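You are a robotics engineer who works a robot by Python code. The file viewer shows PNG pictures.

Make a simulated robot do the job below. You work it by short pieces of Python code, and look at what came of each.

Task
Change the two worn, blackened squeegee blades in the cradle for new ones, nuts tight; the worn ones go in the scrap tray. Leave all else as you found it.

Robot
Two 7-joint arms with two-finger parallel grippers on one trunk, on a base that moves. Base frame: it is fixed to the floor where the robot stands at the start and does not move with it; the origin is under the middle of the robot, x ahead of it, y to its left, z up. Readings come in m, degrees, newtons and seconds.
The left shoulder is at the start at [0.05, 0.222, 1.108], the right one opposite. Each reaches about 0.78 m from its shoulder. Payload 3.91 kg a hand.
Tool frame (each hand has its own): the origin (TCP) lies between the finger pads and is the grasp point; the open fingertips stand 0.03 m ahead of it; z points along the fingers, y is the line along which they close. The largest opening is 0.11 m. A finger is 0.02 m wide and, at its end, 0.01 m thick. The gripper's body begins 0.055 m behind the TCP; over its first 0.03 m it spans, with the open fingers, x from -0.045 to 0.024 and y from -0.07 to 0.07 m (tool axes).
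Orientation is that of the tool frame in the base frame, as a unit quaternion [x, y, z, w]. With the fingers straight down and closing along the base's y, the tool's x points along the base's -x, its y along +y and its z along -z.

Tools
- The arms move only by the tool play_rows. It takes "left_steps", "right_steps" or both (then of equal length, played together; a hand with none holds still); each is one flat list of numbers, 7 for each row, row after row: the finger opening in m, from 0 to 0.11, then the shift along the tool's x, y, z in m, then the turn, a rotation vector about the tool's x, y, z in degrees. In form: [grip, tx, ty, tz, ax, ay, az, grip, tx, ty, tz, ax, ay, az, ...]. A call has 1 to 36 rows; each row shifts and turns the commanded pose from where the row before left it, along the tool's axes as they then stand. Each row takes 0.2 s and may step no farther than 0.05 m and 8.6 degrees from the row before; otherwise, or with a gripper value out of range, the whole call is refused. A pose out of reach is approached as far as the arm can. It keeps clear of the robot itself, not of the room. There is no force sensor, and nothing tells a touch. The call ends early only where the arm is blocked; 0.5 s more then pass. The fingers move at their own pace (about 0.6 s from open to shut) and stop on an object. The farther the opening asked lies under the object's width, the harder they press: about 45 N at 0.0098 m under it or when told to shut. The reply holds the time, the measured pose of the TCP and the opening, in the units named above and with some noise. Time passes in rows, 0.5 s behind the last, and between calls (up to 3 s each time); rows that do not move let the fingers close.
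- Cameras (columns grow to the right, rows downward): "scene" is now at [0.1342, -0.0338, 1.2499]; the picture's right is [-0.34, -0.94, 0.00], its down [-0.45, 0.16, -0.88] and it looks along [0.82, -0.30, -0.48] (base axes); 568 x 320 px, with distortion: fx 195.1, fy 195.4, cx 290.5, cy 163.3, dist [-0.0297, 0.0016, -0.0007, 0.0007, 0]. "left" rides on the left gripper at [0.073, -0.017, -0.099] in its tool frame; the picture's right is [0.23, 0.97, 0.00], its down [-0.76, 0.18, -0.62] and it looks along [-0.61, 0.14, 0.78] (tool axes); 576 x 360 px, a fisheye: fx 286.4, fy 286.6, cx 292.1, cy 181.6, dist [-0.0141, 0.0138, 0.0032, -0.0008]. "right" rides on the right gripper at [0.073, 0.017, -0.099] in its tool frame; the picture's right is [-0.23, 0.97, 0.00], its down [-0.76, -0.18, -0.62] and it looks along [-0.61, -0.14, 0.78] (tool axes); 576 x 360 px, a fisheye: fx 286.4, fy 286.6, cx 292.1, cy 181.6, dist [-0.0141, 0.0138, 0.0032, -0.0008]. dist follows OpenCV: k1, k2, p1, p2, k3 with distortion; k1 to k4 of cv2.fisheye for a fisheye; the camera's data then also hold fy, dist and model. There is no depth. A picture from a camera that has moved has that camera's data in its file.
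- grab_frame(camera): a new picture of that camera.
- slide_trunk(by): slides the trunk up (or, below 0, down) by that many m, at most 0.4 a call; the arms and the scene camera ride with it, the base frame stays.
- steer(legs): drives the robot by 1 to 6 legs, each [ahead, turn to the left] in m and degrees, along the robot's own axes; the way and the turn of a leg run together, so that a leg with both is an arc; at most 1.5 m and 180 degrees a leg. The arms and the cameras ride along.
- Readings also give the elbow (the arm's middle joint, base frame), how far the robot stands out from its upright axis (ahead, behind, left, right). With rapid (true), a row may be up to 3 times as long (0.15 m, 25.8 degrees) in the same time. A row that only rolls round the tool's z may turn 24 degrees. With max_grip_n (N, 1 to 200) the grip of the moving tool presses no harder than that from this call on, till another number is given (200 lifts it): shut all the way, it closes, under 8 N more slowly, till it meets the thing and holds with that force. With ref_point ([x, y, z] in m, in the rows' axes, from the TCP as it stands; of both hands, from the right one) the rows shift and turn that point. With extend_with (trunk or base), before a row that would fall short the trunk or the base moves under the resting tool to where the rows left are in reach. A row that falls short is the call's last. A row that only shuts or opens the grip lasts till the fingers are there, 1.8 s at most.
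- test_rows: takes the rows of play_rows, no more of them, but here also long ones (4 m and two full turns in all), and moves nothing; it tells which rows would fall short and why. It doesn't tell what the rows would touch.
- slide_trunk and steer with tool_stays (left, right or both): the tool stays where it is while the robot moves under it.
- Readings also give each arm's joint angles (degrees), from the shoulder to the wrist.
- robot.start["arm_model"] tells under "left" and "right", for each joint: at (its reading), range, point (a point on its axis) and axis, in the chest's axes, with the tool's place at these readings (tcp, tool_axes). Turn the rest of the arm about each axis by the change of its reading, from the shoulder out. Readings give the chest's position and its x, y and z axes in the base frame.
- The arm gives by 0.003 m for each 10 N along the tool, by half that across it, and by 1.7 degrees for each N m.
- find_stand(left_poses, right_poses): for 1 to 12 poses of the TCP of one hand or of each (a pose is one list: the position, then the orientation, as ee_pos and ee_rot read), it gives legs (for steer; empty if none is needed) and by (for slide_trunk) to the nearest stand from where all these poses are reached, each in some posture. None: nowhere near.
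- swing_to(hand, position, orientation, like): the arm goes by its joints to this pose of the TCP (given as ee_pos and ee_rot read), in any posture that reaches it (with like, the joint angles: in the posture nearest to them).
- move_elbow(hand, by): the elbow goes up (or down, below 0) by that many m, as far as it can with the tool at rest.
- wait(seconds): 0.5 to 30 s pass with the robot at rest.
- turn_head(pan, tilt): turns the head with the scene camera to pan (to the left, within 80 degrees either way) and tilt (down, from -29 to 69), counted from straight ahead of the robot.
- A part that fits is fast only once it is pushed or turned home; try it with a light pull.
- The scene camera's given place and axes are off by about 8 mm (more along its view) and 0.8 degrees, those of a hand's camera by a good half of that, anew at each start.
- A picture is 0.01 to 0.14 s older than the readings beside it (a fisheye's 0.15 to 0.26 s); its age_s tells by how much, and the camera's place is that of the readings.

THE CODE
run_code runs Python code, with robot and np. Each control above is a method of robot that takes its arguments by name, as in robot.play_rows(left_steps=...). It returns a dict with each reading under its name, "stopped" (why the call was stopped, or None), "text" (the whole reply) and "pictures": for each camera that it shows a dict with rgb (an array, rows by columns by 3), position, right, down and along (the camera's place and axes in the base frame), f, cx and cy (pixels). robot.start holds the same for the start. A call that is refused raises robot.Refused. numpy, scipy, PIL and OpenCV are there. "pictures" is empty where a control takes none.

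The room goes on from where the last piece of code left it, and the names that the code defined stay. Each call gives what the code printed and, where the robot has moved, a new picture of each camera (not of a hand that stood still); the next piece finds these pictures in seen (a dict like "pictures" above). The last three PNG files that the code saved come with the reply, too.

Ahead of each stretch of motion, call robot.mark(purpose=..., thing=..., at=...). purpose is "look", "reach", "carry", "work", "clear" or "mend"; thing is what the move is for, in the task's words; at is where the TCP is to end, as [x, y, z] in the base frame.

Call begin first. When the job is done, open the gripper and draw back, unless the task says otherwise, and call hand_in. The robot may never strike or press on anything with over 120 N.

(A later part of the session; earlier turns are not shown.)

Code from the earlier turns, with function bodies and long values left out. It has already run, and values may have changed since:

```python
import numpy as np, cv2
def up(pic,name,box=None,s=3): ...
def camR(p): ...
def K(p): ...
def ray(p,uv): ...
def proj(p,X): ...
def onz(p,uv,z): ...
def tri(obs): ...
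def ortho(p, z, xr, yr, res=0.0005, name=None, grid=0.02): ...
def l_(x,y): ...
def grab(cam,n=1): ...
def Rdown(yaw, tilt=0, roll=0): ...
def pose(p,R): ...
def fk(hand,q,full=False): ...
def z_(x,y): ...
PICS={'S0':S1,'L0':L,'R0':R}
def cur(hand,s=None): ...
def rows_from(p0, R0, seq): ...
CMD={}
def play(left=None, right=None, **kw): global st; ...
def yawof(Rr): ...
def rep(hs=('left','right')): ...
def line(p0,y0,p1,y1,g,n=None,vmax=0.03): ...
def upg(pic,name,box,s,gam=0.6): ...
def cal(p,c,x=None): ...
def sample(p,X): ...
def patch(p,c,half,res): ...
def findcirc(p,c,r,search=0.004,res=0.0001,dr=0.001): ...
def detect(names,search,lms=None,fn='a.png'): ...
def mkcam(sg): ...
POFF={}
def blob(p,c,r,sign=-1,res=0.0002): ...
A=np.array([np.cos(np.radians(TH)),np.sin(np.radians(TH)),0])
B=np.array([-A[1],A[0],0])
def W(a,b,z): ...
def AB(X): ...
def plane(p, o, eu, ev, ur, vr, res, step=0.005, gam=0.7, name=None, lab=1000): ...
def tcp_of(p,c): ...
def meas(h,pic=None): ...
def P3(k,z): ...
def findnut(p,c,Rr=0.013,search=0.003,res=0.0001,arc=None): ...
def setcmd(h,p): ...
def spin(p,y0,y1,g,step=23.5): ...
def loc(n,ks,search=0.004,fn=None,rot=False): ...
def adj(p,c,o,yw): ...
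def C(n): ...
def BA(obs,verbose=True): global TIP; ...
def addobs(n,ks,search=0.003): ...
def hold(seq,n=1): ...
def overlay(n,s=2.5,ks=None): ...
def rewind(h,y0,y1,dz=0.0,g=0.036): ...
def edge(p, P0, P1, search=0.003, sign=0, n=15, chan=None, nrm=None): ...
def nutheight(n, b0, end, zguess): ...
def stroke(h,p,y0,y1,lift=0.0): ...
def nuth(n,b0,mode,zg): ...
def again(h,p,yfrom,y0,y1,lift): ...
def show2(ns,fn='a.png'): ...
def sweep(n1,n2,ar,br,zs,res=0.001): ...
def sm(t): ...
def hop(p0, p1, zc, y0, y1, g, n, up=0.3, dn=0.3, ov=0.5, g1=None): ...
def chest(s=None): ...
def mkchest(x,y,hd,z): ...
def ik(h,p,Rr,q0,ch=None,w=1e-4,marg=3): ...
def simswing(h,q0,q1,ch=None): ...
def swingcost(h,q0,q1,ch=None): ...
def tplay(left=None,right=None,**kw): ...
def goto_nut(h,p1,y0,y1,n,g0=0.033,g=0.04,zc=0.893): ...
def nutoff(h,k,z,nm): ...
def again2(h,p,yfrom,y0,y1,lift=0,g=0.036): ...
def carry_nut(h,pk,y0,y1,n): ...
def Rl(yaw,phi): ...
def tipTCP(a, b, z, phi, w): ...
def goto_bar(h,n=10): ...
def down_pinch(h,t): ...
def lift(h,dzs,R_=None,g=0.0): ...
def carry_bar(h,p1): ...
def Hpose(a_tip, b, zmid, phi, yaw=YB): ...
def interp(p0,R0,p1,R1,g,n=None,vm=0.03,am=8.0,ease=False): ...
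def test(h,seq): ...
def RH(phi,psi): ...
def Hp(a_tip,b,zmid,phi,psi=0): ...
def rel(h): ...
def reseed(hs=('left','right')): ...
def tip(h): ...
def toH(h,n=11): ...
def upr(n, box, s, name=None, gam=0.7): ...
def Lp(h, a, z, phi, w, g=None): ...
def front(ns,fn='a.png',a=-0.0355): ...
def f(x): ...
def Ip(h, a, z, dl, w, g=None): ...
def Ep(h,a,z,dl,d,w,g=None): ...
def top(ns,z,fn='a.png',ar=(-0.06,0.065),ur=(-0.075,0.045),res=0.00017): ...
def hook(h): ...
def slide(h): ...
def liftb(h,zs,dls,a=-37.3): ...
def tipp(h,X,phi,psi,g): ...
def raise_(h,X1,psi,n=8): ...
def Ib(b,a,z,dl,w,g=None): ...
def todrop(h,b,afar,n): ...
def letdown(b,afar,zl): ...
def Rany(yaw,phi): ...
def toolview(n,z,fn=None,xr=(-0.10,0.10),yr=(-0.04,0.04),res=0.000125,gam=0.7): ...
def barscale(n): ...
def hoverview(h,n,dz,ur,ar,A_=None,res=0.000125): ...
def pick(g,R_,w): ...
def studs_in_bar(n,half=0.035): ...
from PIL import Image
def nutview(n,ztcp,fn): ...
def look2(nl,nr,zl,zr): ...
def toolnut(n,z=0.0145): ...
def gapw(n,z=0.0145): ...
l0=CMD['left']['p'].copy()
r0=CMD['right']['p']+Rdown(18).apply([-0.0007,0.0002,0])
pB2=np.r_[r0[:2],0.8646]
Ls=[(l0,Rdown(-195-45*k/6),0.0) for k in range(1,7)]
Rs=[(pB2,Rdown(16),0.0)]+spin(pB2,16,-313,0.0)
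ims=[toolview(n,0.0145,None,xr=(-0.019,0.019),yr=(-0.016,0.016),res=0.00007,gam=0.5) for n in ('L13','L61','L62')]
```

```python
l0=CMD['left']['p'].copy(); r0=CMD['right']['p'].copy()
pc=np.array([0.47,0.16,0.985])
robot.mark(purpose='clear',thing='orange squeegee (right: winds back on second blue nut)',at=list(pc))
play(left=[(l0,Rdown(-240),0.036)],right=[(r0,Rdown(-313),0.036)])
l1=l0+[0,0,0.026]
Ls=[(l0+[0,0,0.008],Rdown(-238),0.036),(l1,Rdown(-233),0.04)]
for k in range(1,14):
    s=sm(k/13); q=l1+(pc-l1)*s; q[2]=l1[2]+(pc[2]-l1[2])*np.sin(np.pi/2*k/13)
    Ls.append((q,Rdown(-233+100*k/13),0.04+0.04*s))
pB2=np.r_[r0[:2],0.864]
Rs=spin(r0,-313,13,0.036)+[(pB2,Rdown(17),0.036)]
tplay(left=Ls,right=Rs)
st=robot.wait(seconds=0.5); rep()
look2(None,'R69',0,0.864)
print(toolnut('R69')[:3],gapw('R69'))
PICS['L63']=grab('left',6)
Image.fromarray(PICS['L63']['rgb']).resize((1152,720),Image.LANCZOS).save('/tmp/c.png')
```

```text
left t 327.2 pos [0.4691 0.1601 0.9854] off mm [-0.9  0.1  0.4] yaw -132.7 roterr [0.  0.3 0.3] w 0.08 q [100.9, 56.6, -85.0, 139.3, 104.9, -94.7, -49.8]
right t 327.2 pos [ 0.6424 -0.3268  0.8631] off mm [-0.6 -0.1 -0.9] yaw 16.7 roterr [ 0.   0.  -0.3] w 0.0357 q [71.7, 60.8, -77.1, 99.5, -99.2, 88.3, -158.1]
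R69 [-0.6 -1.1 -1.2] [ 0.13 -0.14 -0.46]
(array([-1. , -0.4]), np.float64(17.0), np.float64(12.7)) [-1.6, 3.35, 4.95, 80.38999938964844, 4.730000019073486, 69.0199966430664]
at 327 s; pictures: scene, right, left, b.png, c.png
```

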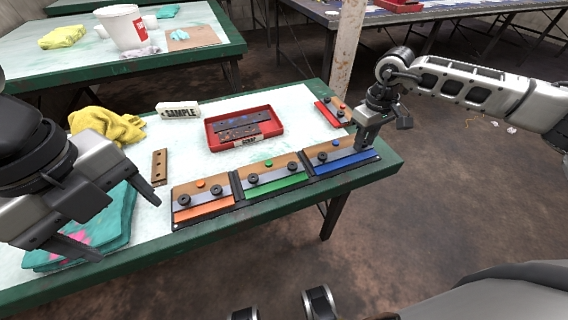

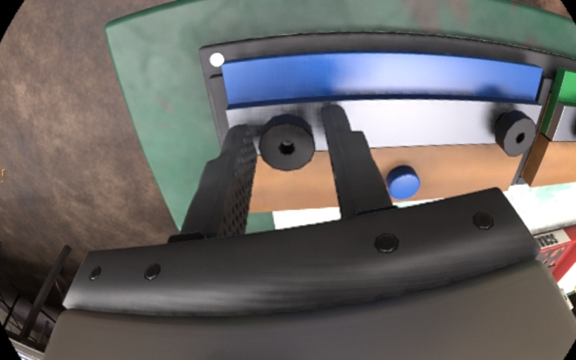

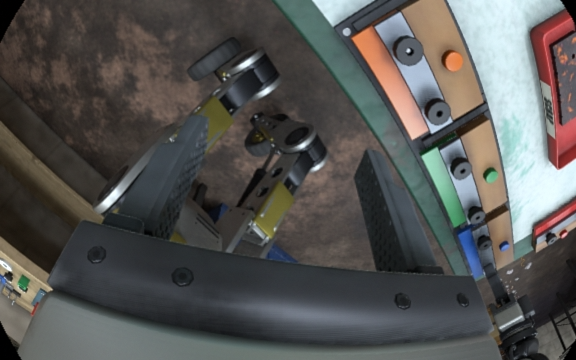

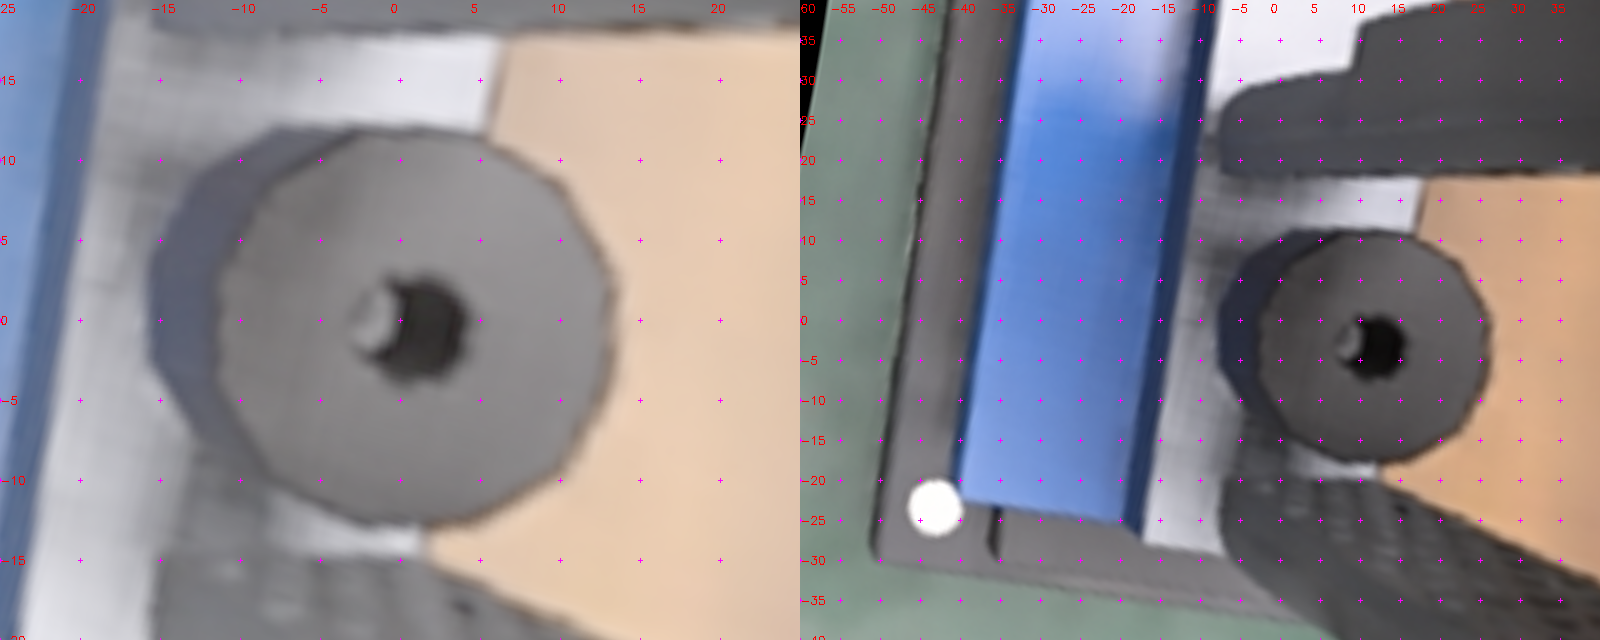

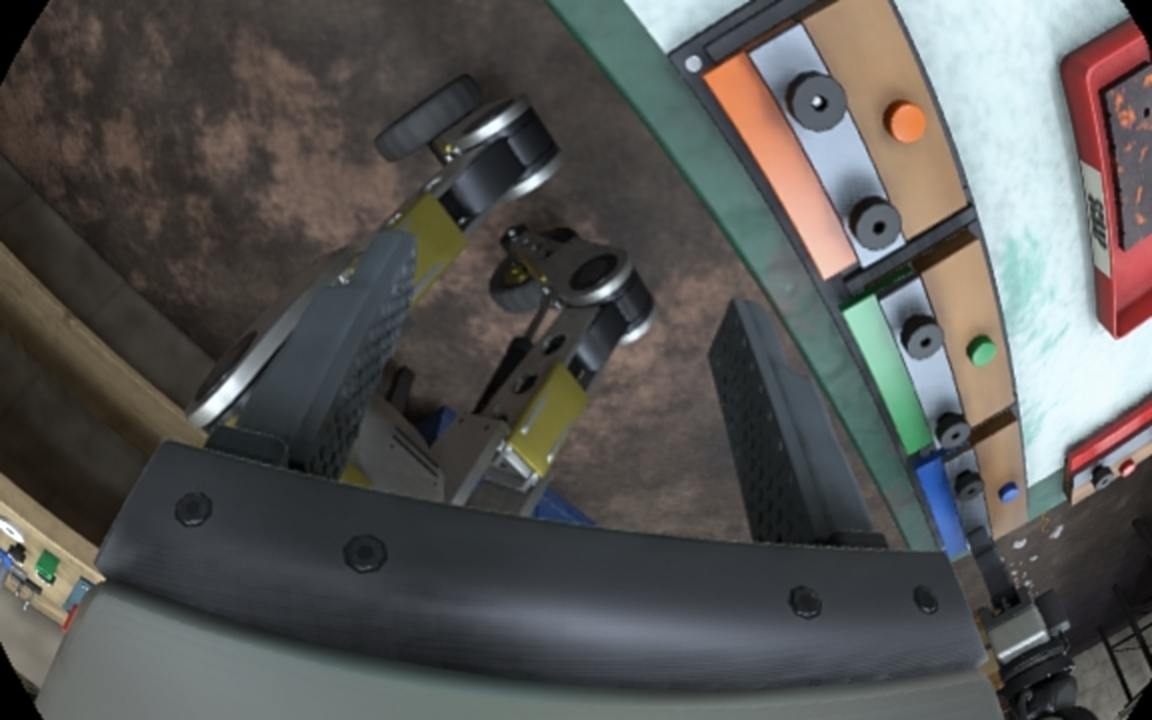

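```python
r0=CMD['right']['p']+Rdown(17).apply([-0.0003,-0.0004,0])
robot.mark(purpose='work',thing='second blue nut, tightening',at=list(r0))
s=[(r0,Rdown(16),0.036),(r0,Rdown(16),0.0)]+spin(r0,16,-313,0.0)+[(r0,Rdown(-313),0.036)]+spin(r0,-313,-13,0.036)+[(r0+[0,0,-0.0005],Rdown(-13),0.036),(r0+[0,0,-0.0005],Rdown(-13),0.0)]
print(len(s))
tplay(right=s); rep(['right'])
r1=CMD['right']['p'].copy()
tplay(right=spin(r1,-13,-268,0.0,step=19.7))
st=robot.wait(seconds=0.5); rep(['right'])
look2(None,'R70',0,0.8635)
r=toolnut('R70'); print(r[:3],gapw('R70'),(r[1]+268)%30)
```

```text
32
right t 334.6 pos [ 0.6415 -0.3277  0.864 ] off mm [-1.9 -0.7  0.5] yaw -13.1 roterr [-0.1 -0.1 -0.1] w 0.0243 q [68.4, 60.5, -73.1, 99.6, -100.8, 89.7, -128.7]
right t 338.2 pos [ 0.6427 -0.3274  0.8635] off mm [-0.7 -0.4  0. ] yaw 92.4 roterr [0.1 0.2 0.4] w 0.0247 q [61.5, 59.0, -63.8, 99.1, -103.5, 93.6, 124.6]
R70 [-1.  -0.2  0.9] [0.28 0.33 0.52]
(array([-1.8, -0.1]), np.float64(18.0), np.float64(12.5)) [-1.1, 3.15, 4.25, 256.1700134277344, 14.529999732971191, 111.08999633789062] 16.0
at 338 s; pictures: scene, right, b.png
```

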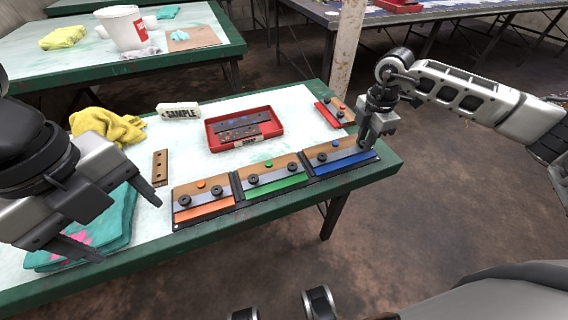

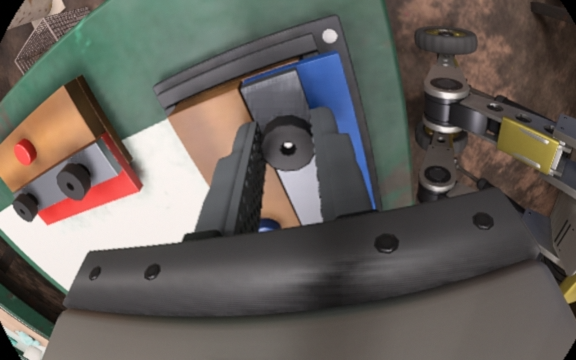

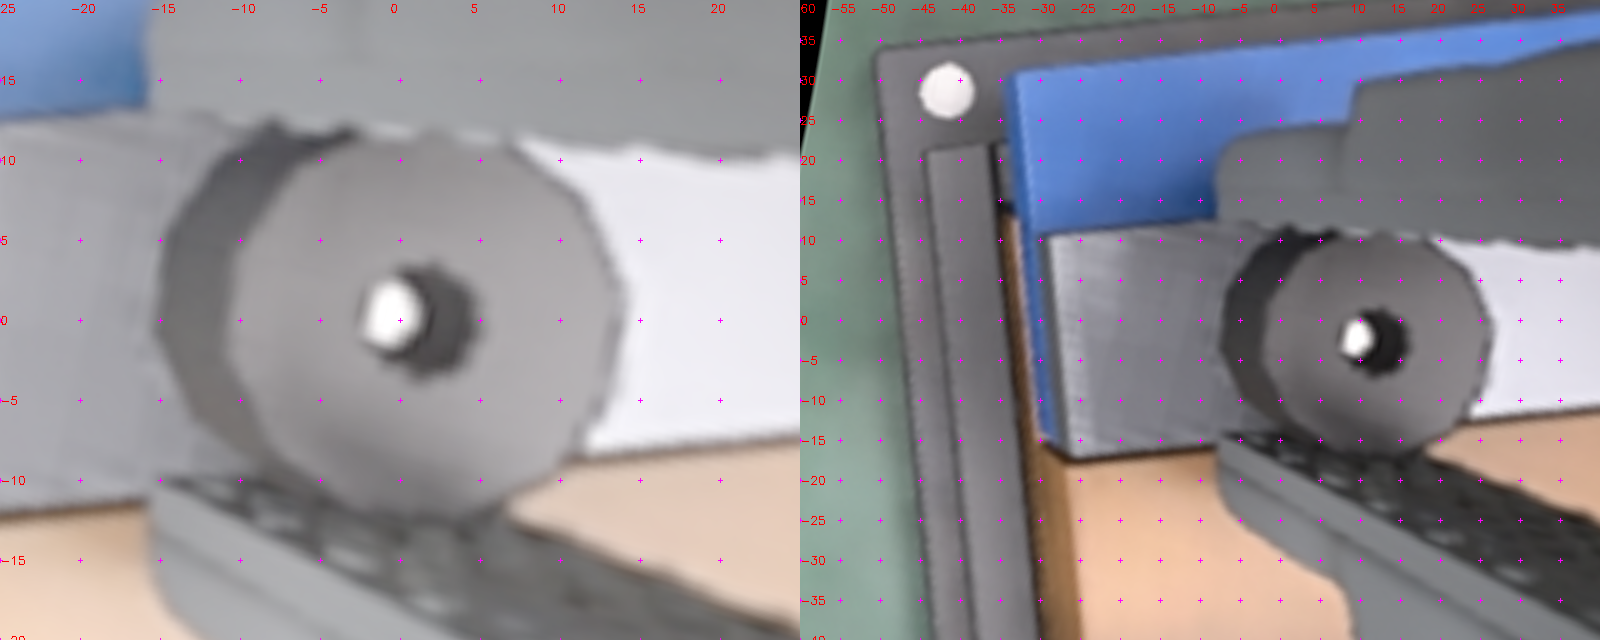

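```python
r1=CMD['right']['p'].copy()
tplay(right=[(r1,Rdown(-268-45*k/4),0.0) for k in range(1,5)])
st=robot.wait(seconds=0.5); rep(['right'])
look2(None,'R71',0,0.8635)
r=toolnut('R71'); print(r[:3],gapw('R71'),(r[1]+313)%30)
ims=[toolview(n,0.0145,None,xr=(-0.019,0.019),yr=(-0.016,0.016),res=0.00007,gam=0.6) for n in ('R4','R70','R71')]
Image.fromarray(np.hstack(ims)).save('/tmp/c.png')
```

```text
right t 339.8 pos [ 0.6421 -0.3256  0.8625] off mm [-1.3  1.4 -1. ] yaw 47.4 roterr [ 0.  -0.   0.4] w 0.0244 q [59.1, 58.4, -60.6, 99.6, -104.9, 94.8, 169.6]
R71 [-1.8  2.4  0.6] [ 0.18 -0.01  0.57]
(array([ 0. , -0.4]), np.int64(0), 12.5) [-1.1, 3.2, 4.3, 141.82000732421875, 2.740000009536743, 78.20999908447266] 13
at 340 s; pictures: scene, right, b.png, c.png
```

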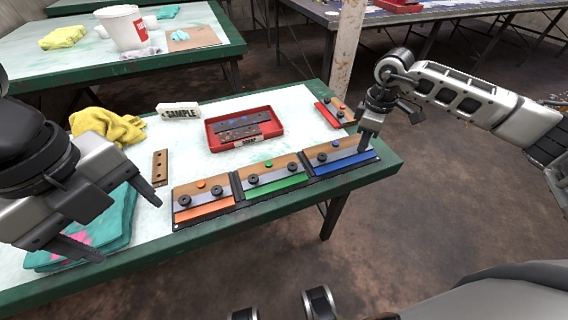

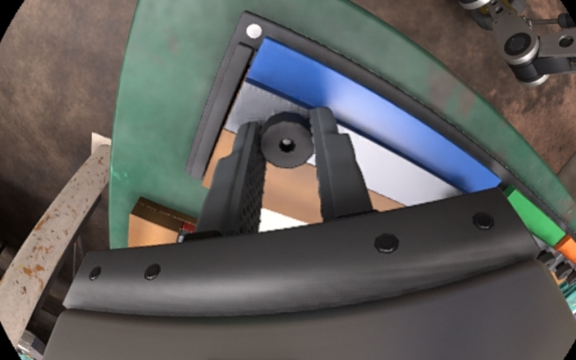

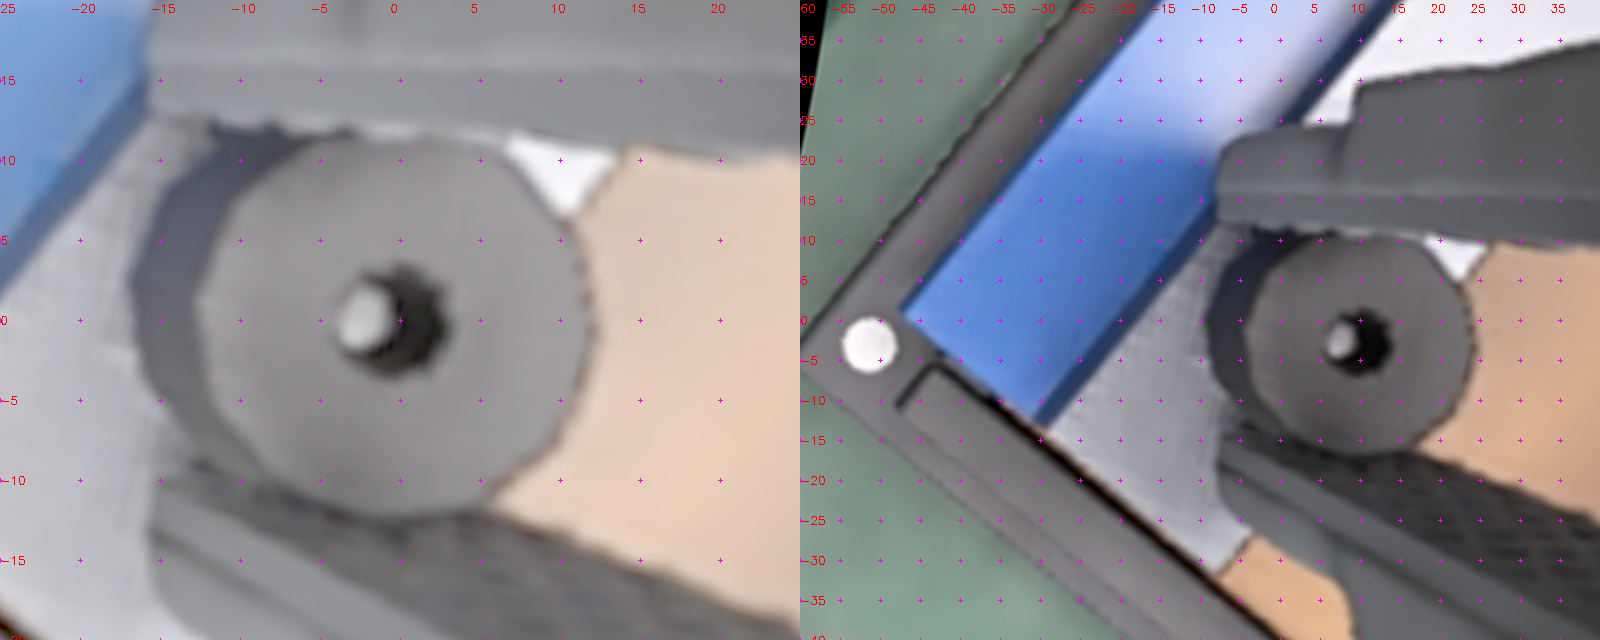

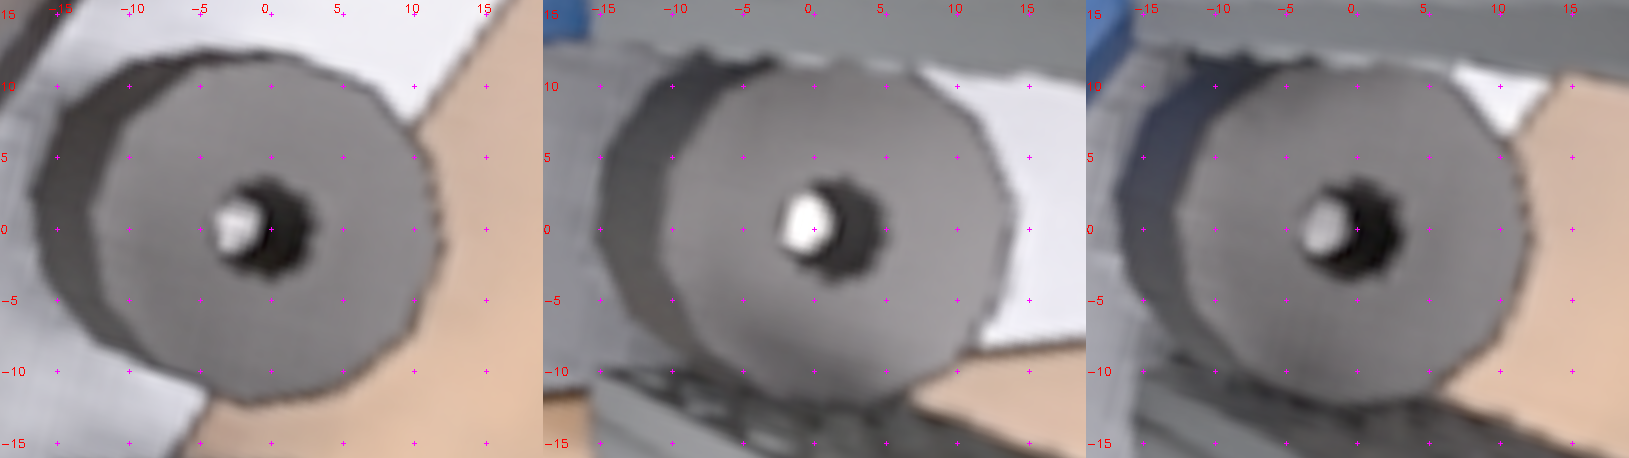

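```python
r0=CMD['right']['p'].copy(); pc=np.array([0.52,-0.40,0.99])
robot.mark(purpose='clear',thing='blue squeegee',at=list(pc))
r1=r0+[0,0,0.026]
Rs=[(r0,Rdown(-313),0.036),(r0+[0,0,0.008],Rdown(-311),0.036),(r1,Rdown(-306),0.04)]
for k in range(1,12):
    s=sm(k/11); q=r1+(pc-r1)*s; q[2]=r1[2]+(pc[2]-r1[2])*np.sin(np.pi/2*k/11)
    Rs.append((q,Rdown(-306+88*k/11),0.04+0.04*s))
tplay(right=Rs)
st=robot.wait(seconds=0.5); rep()
PICS['S7']=grab('scene',8); PICS['R72']=grab('right',6)
Image.fromarray(PICS['S7']['rgb'][80:240,140:400]).resize((1560,960),Image.LANCZOS).save('/tmp/a.png')
s0=robot.start['pictures']['scene']['rgb']
Image.fromarray(np.vstack([s0,PICS['S7']['rgb']])).resize((1136,1280),Image.LANCZOS).save('/tmp/b.png')
Image.fromarray(PICS['R72']['rgb']).resize((1152,720),Image.LANCZOS).save('/tmp/c.png')
```

```text
left t 343.7 pos [0.4691 0.1601 0.9854] off mm [-0.9  0.1  0.4] yaw -132.7 roterr [0.  0.3 0.3] w 0.08 q [100.6, 56.7, -85.3, 139.5, 104.4, -94.4, -49.8]
right t 343.7 pos [ 0.5179 -0.3996  0.9894] off mm [-2.1  0.4 -0.6] yaw 141.6 roterr [ 0.  -0.3 -0.4] w 0.0795 q [64.1, 89.4, -50.3, 121.8, -83.0, 101.7, 72.1]
at 344 s; pictures: scene, right, a.png, b.png, c.png
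```

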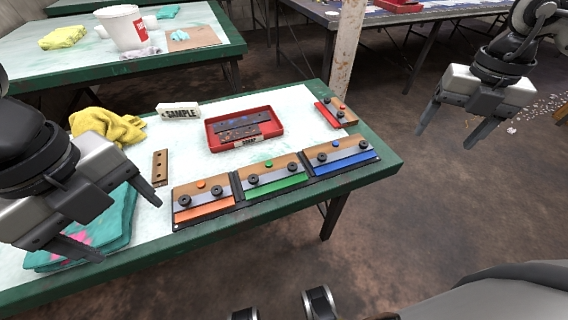

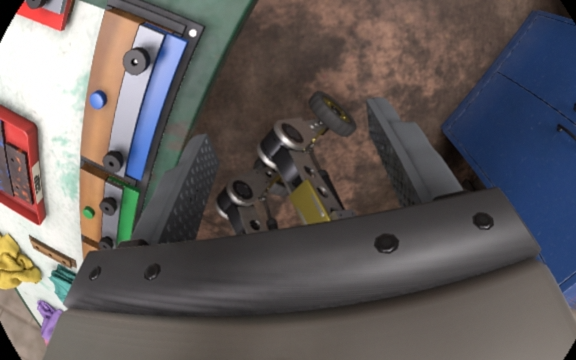

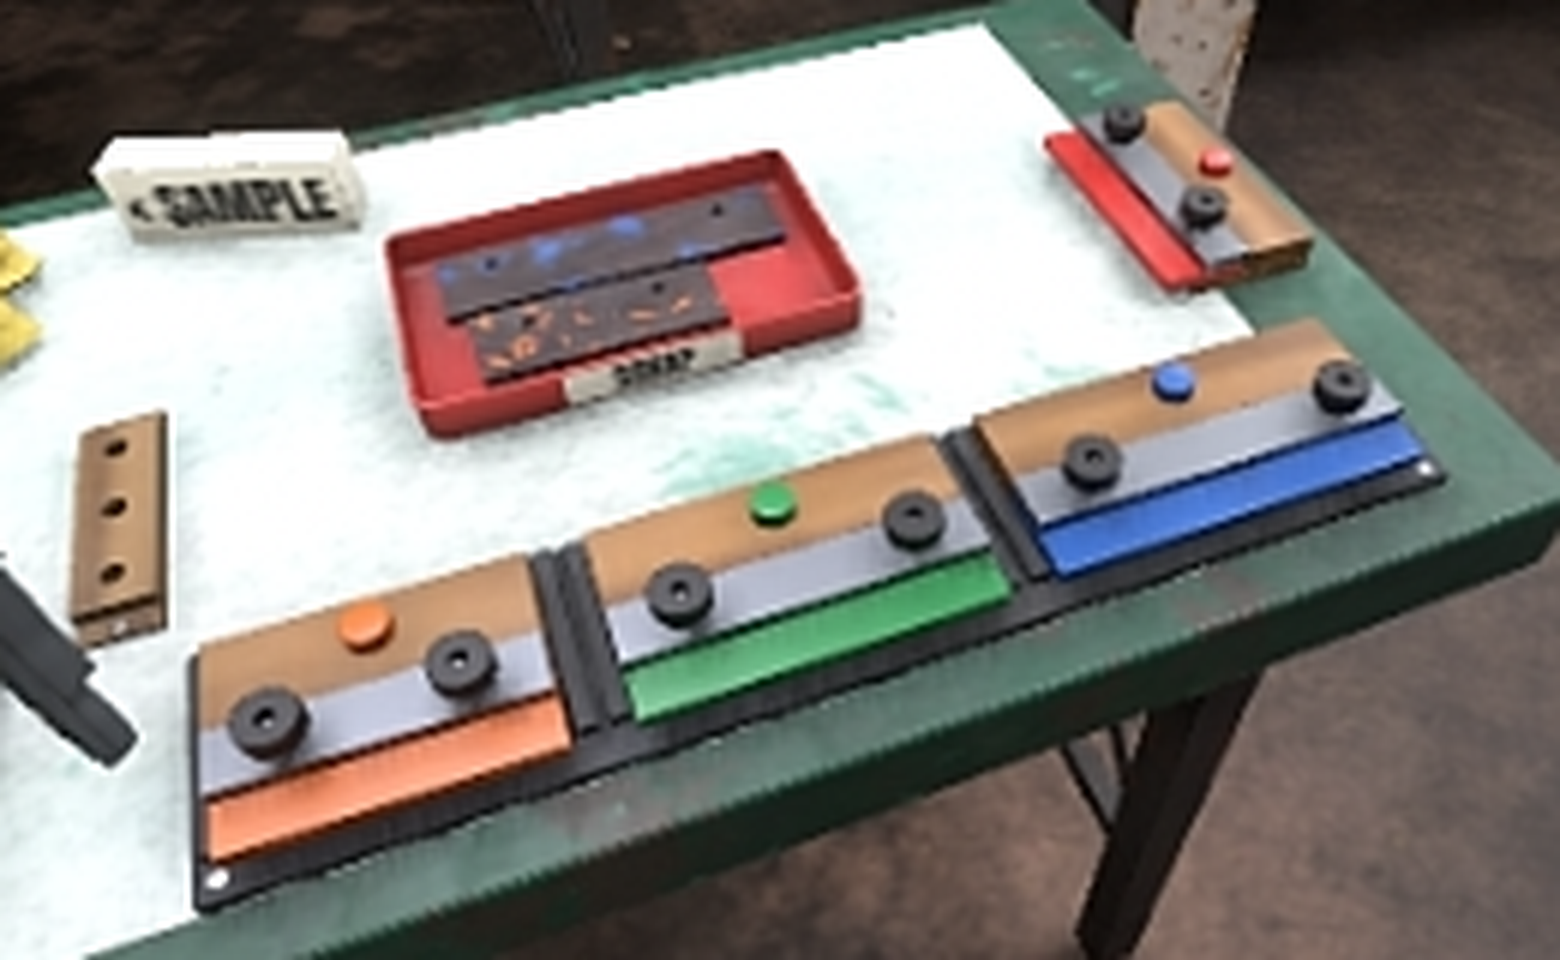

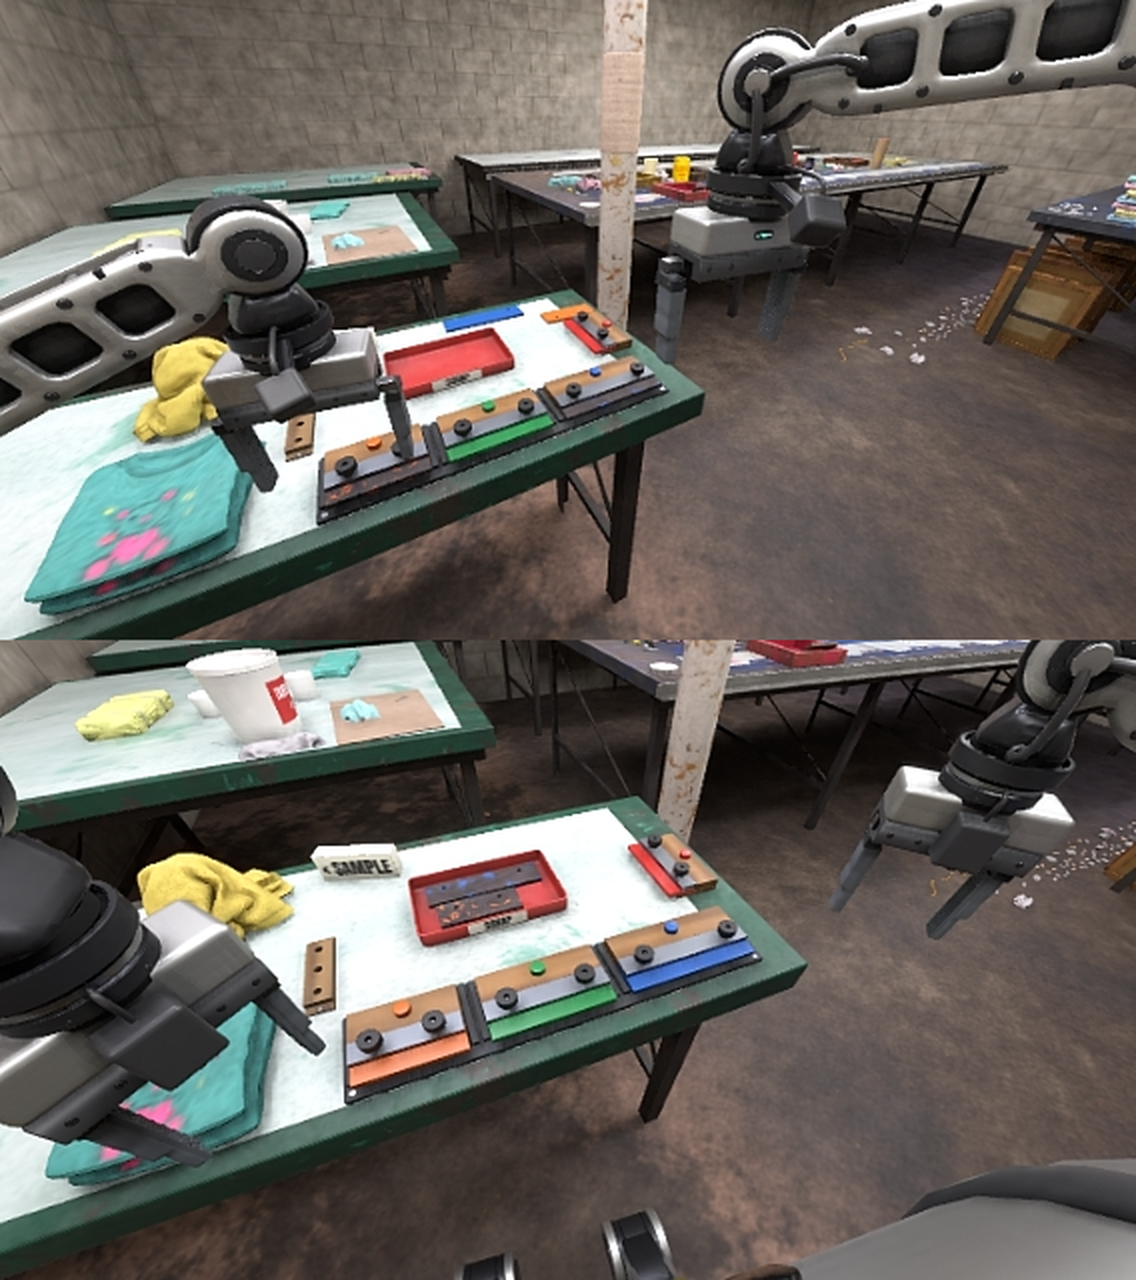

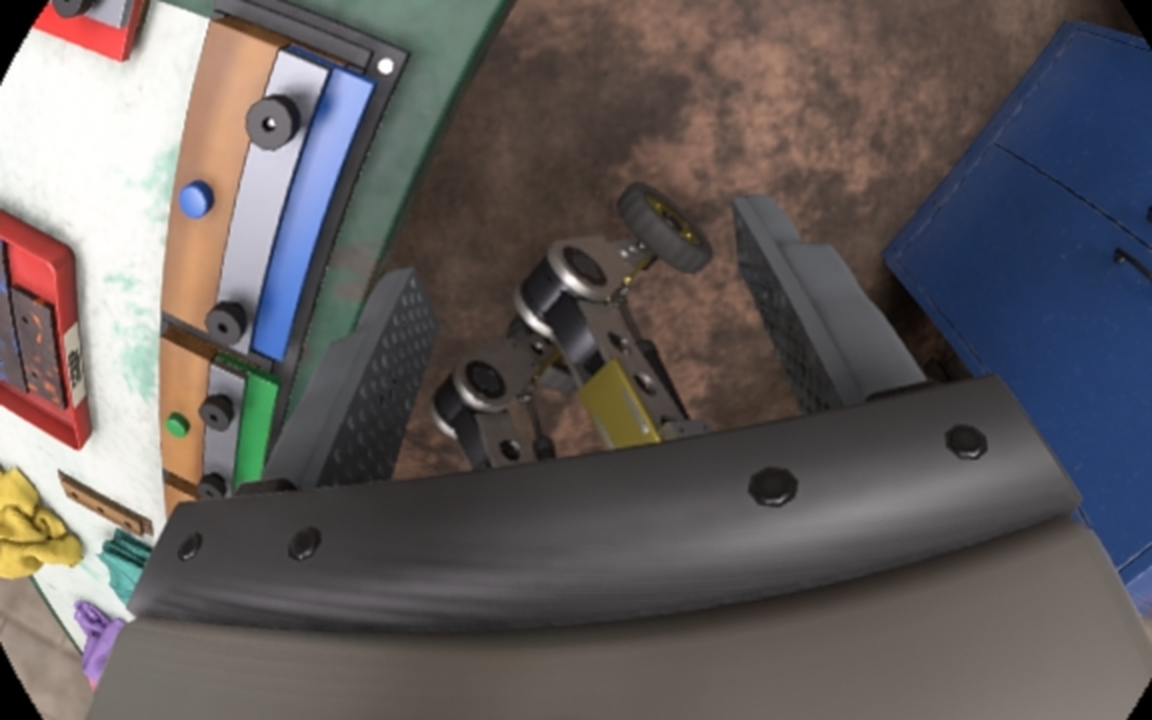

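```python
print([n for n in PICS if n[0]=='S'])
ims=[]
for n in [n for n in PICS if n[0]=='S'][:2]+['S7']:
    POFF.setdefault(n,np.zeros(3))
    ims.append(plane(C(n),W(0,0,0.815),-B,A,(-0.35,0.62),(-0.08,0.45),0.0012,0.05,0.9))
Image.fromarray(np.vstack(ims)).save('/tmp/a.png')
```

```text
['S0', 'S1', 'S2', 'S3', 'S4', 'S5', 'S6', 'S7']
at 344 s; pictures: a.png
```

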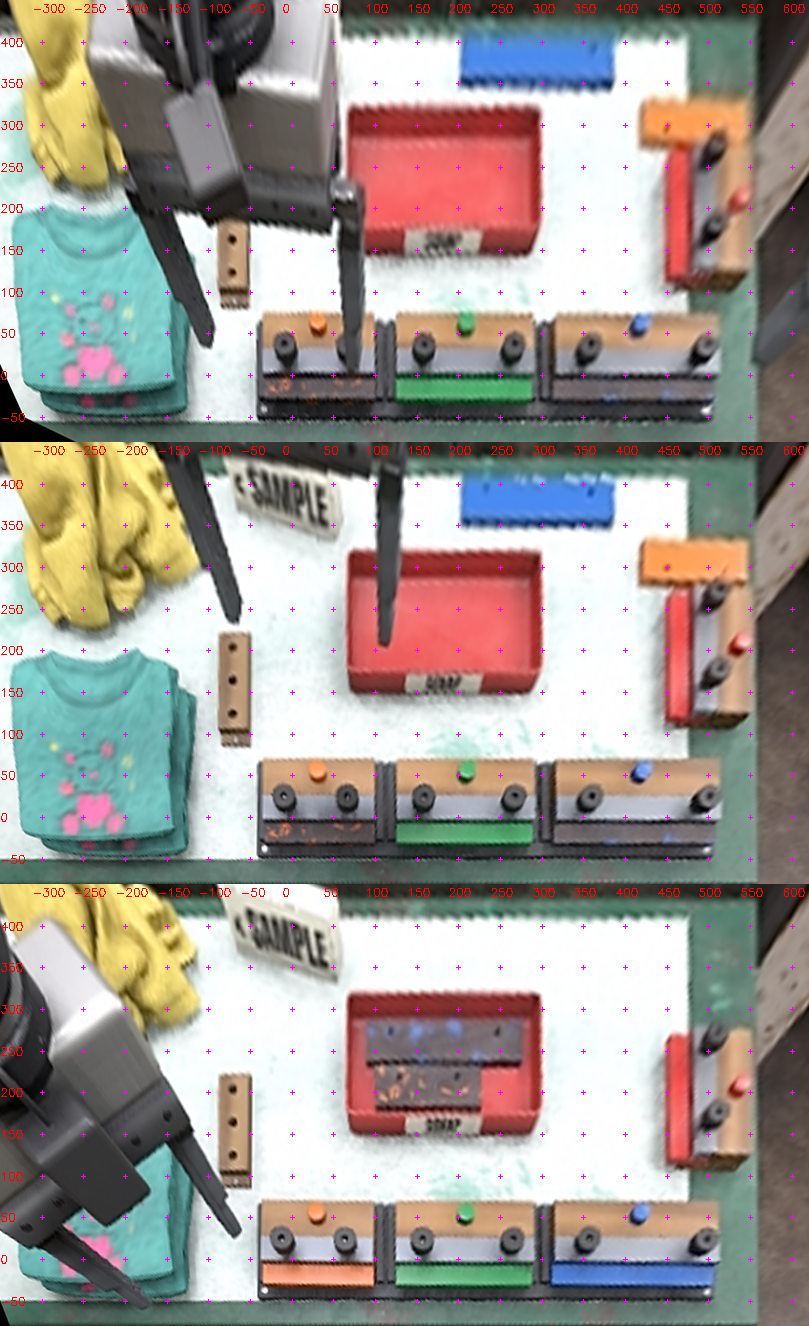

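Request:
hand_in()

```text
Handed in.
```

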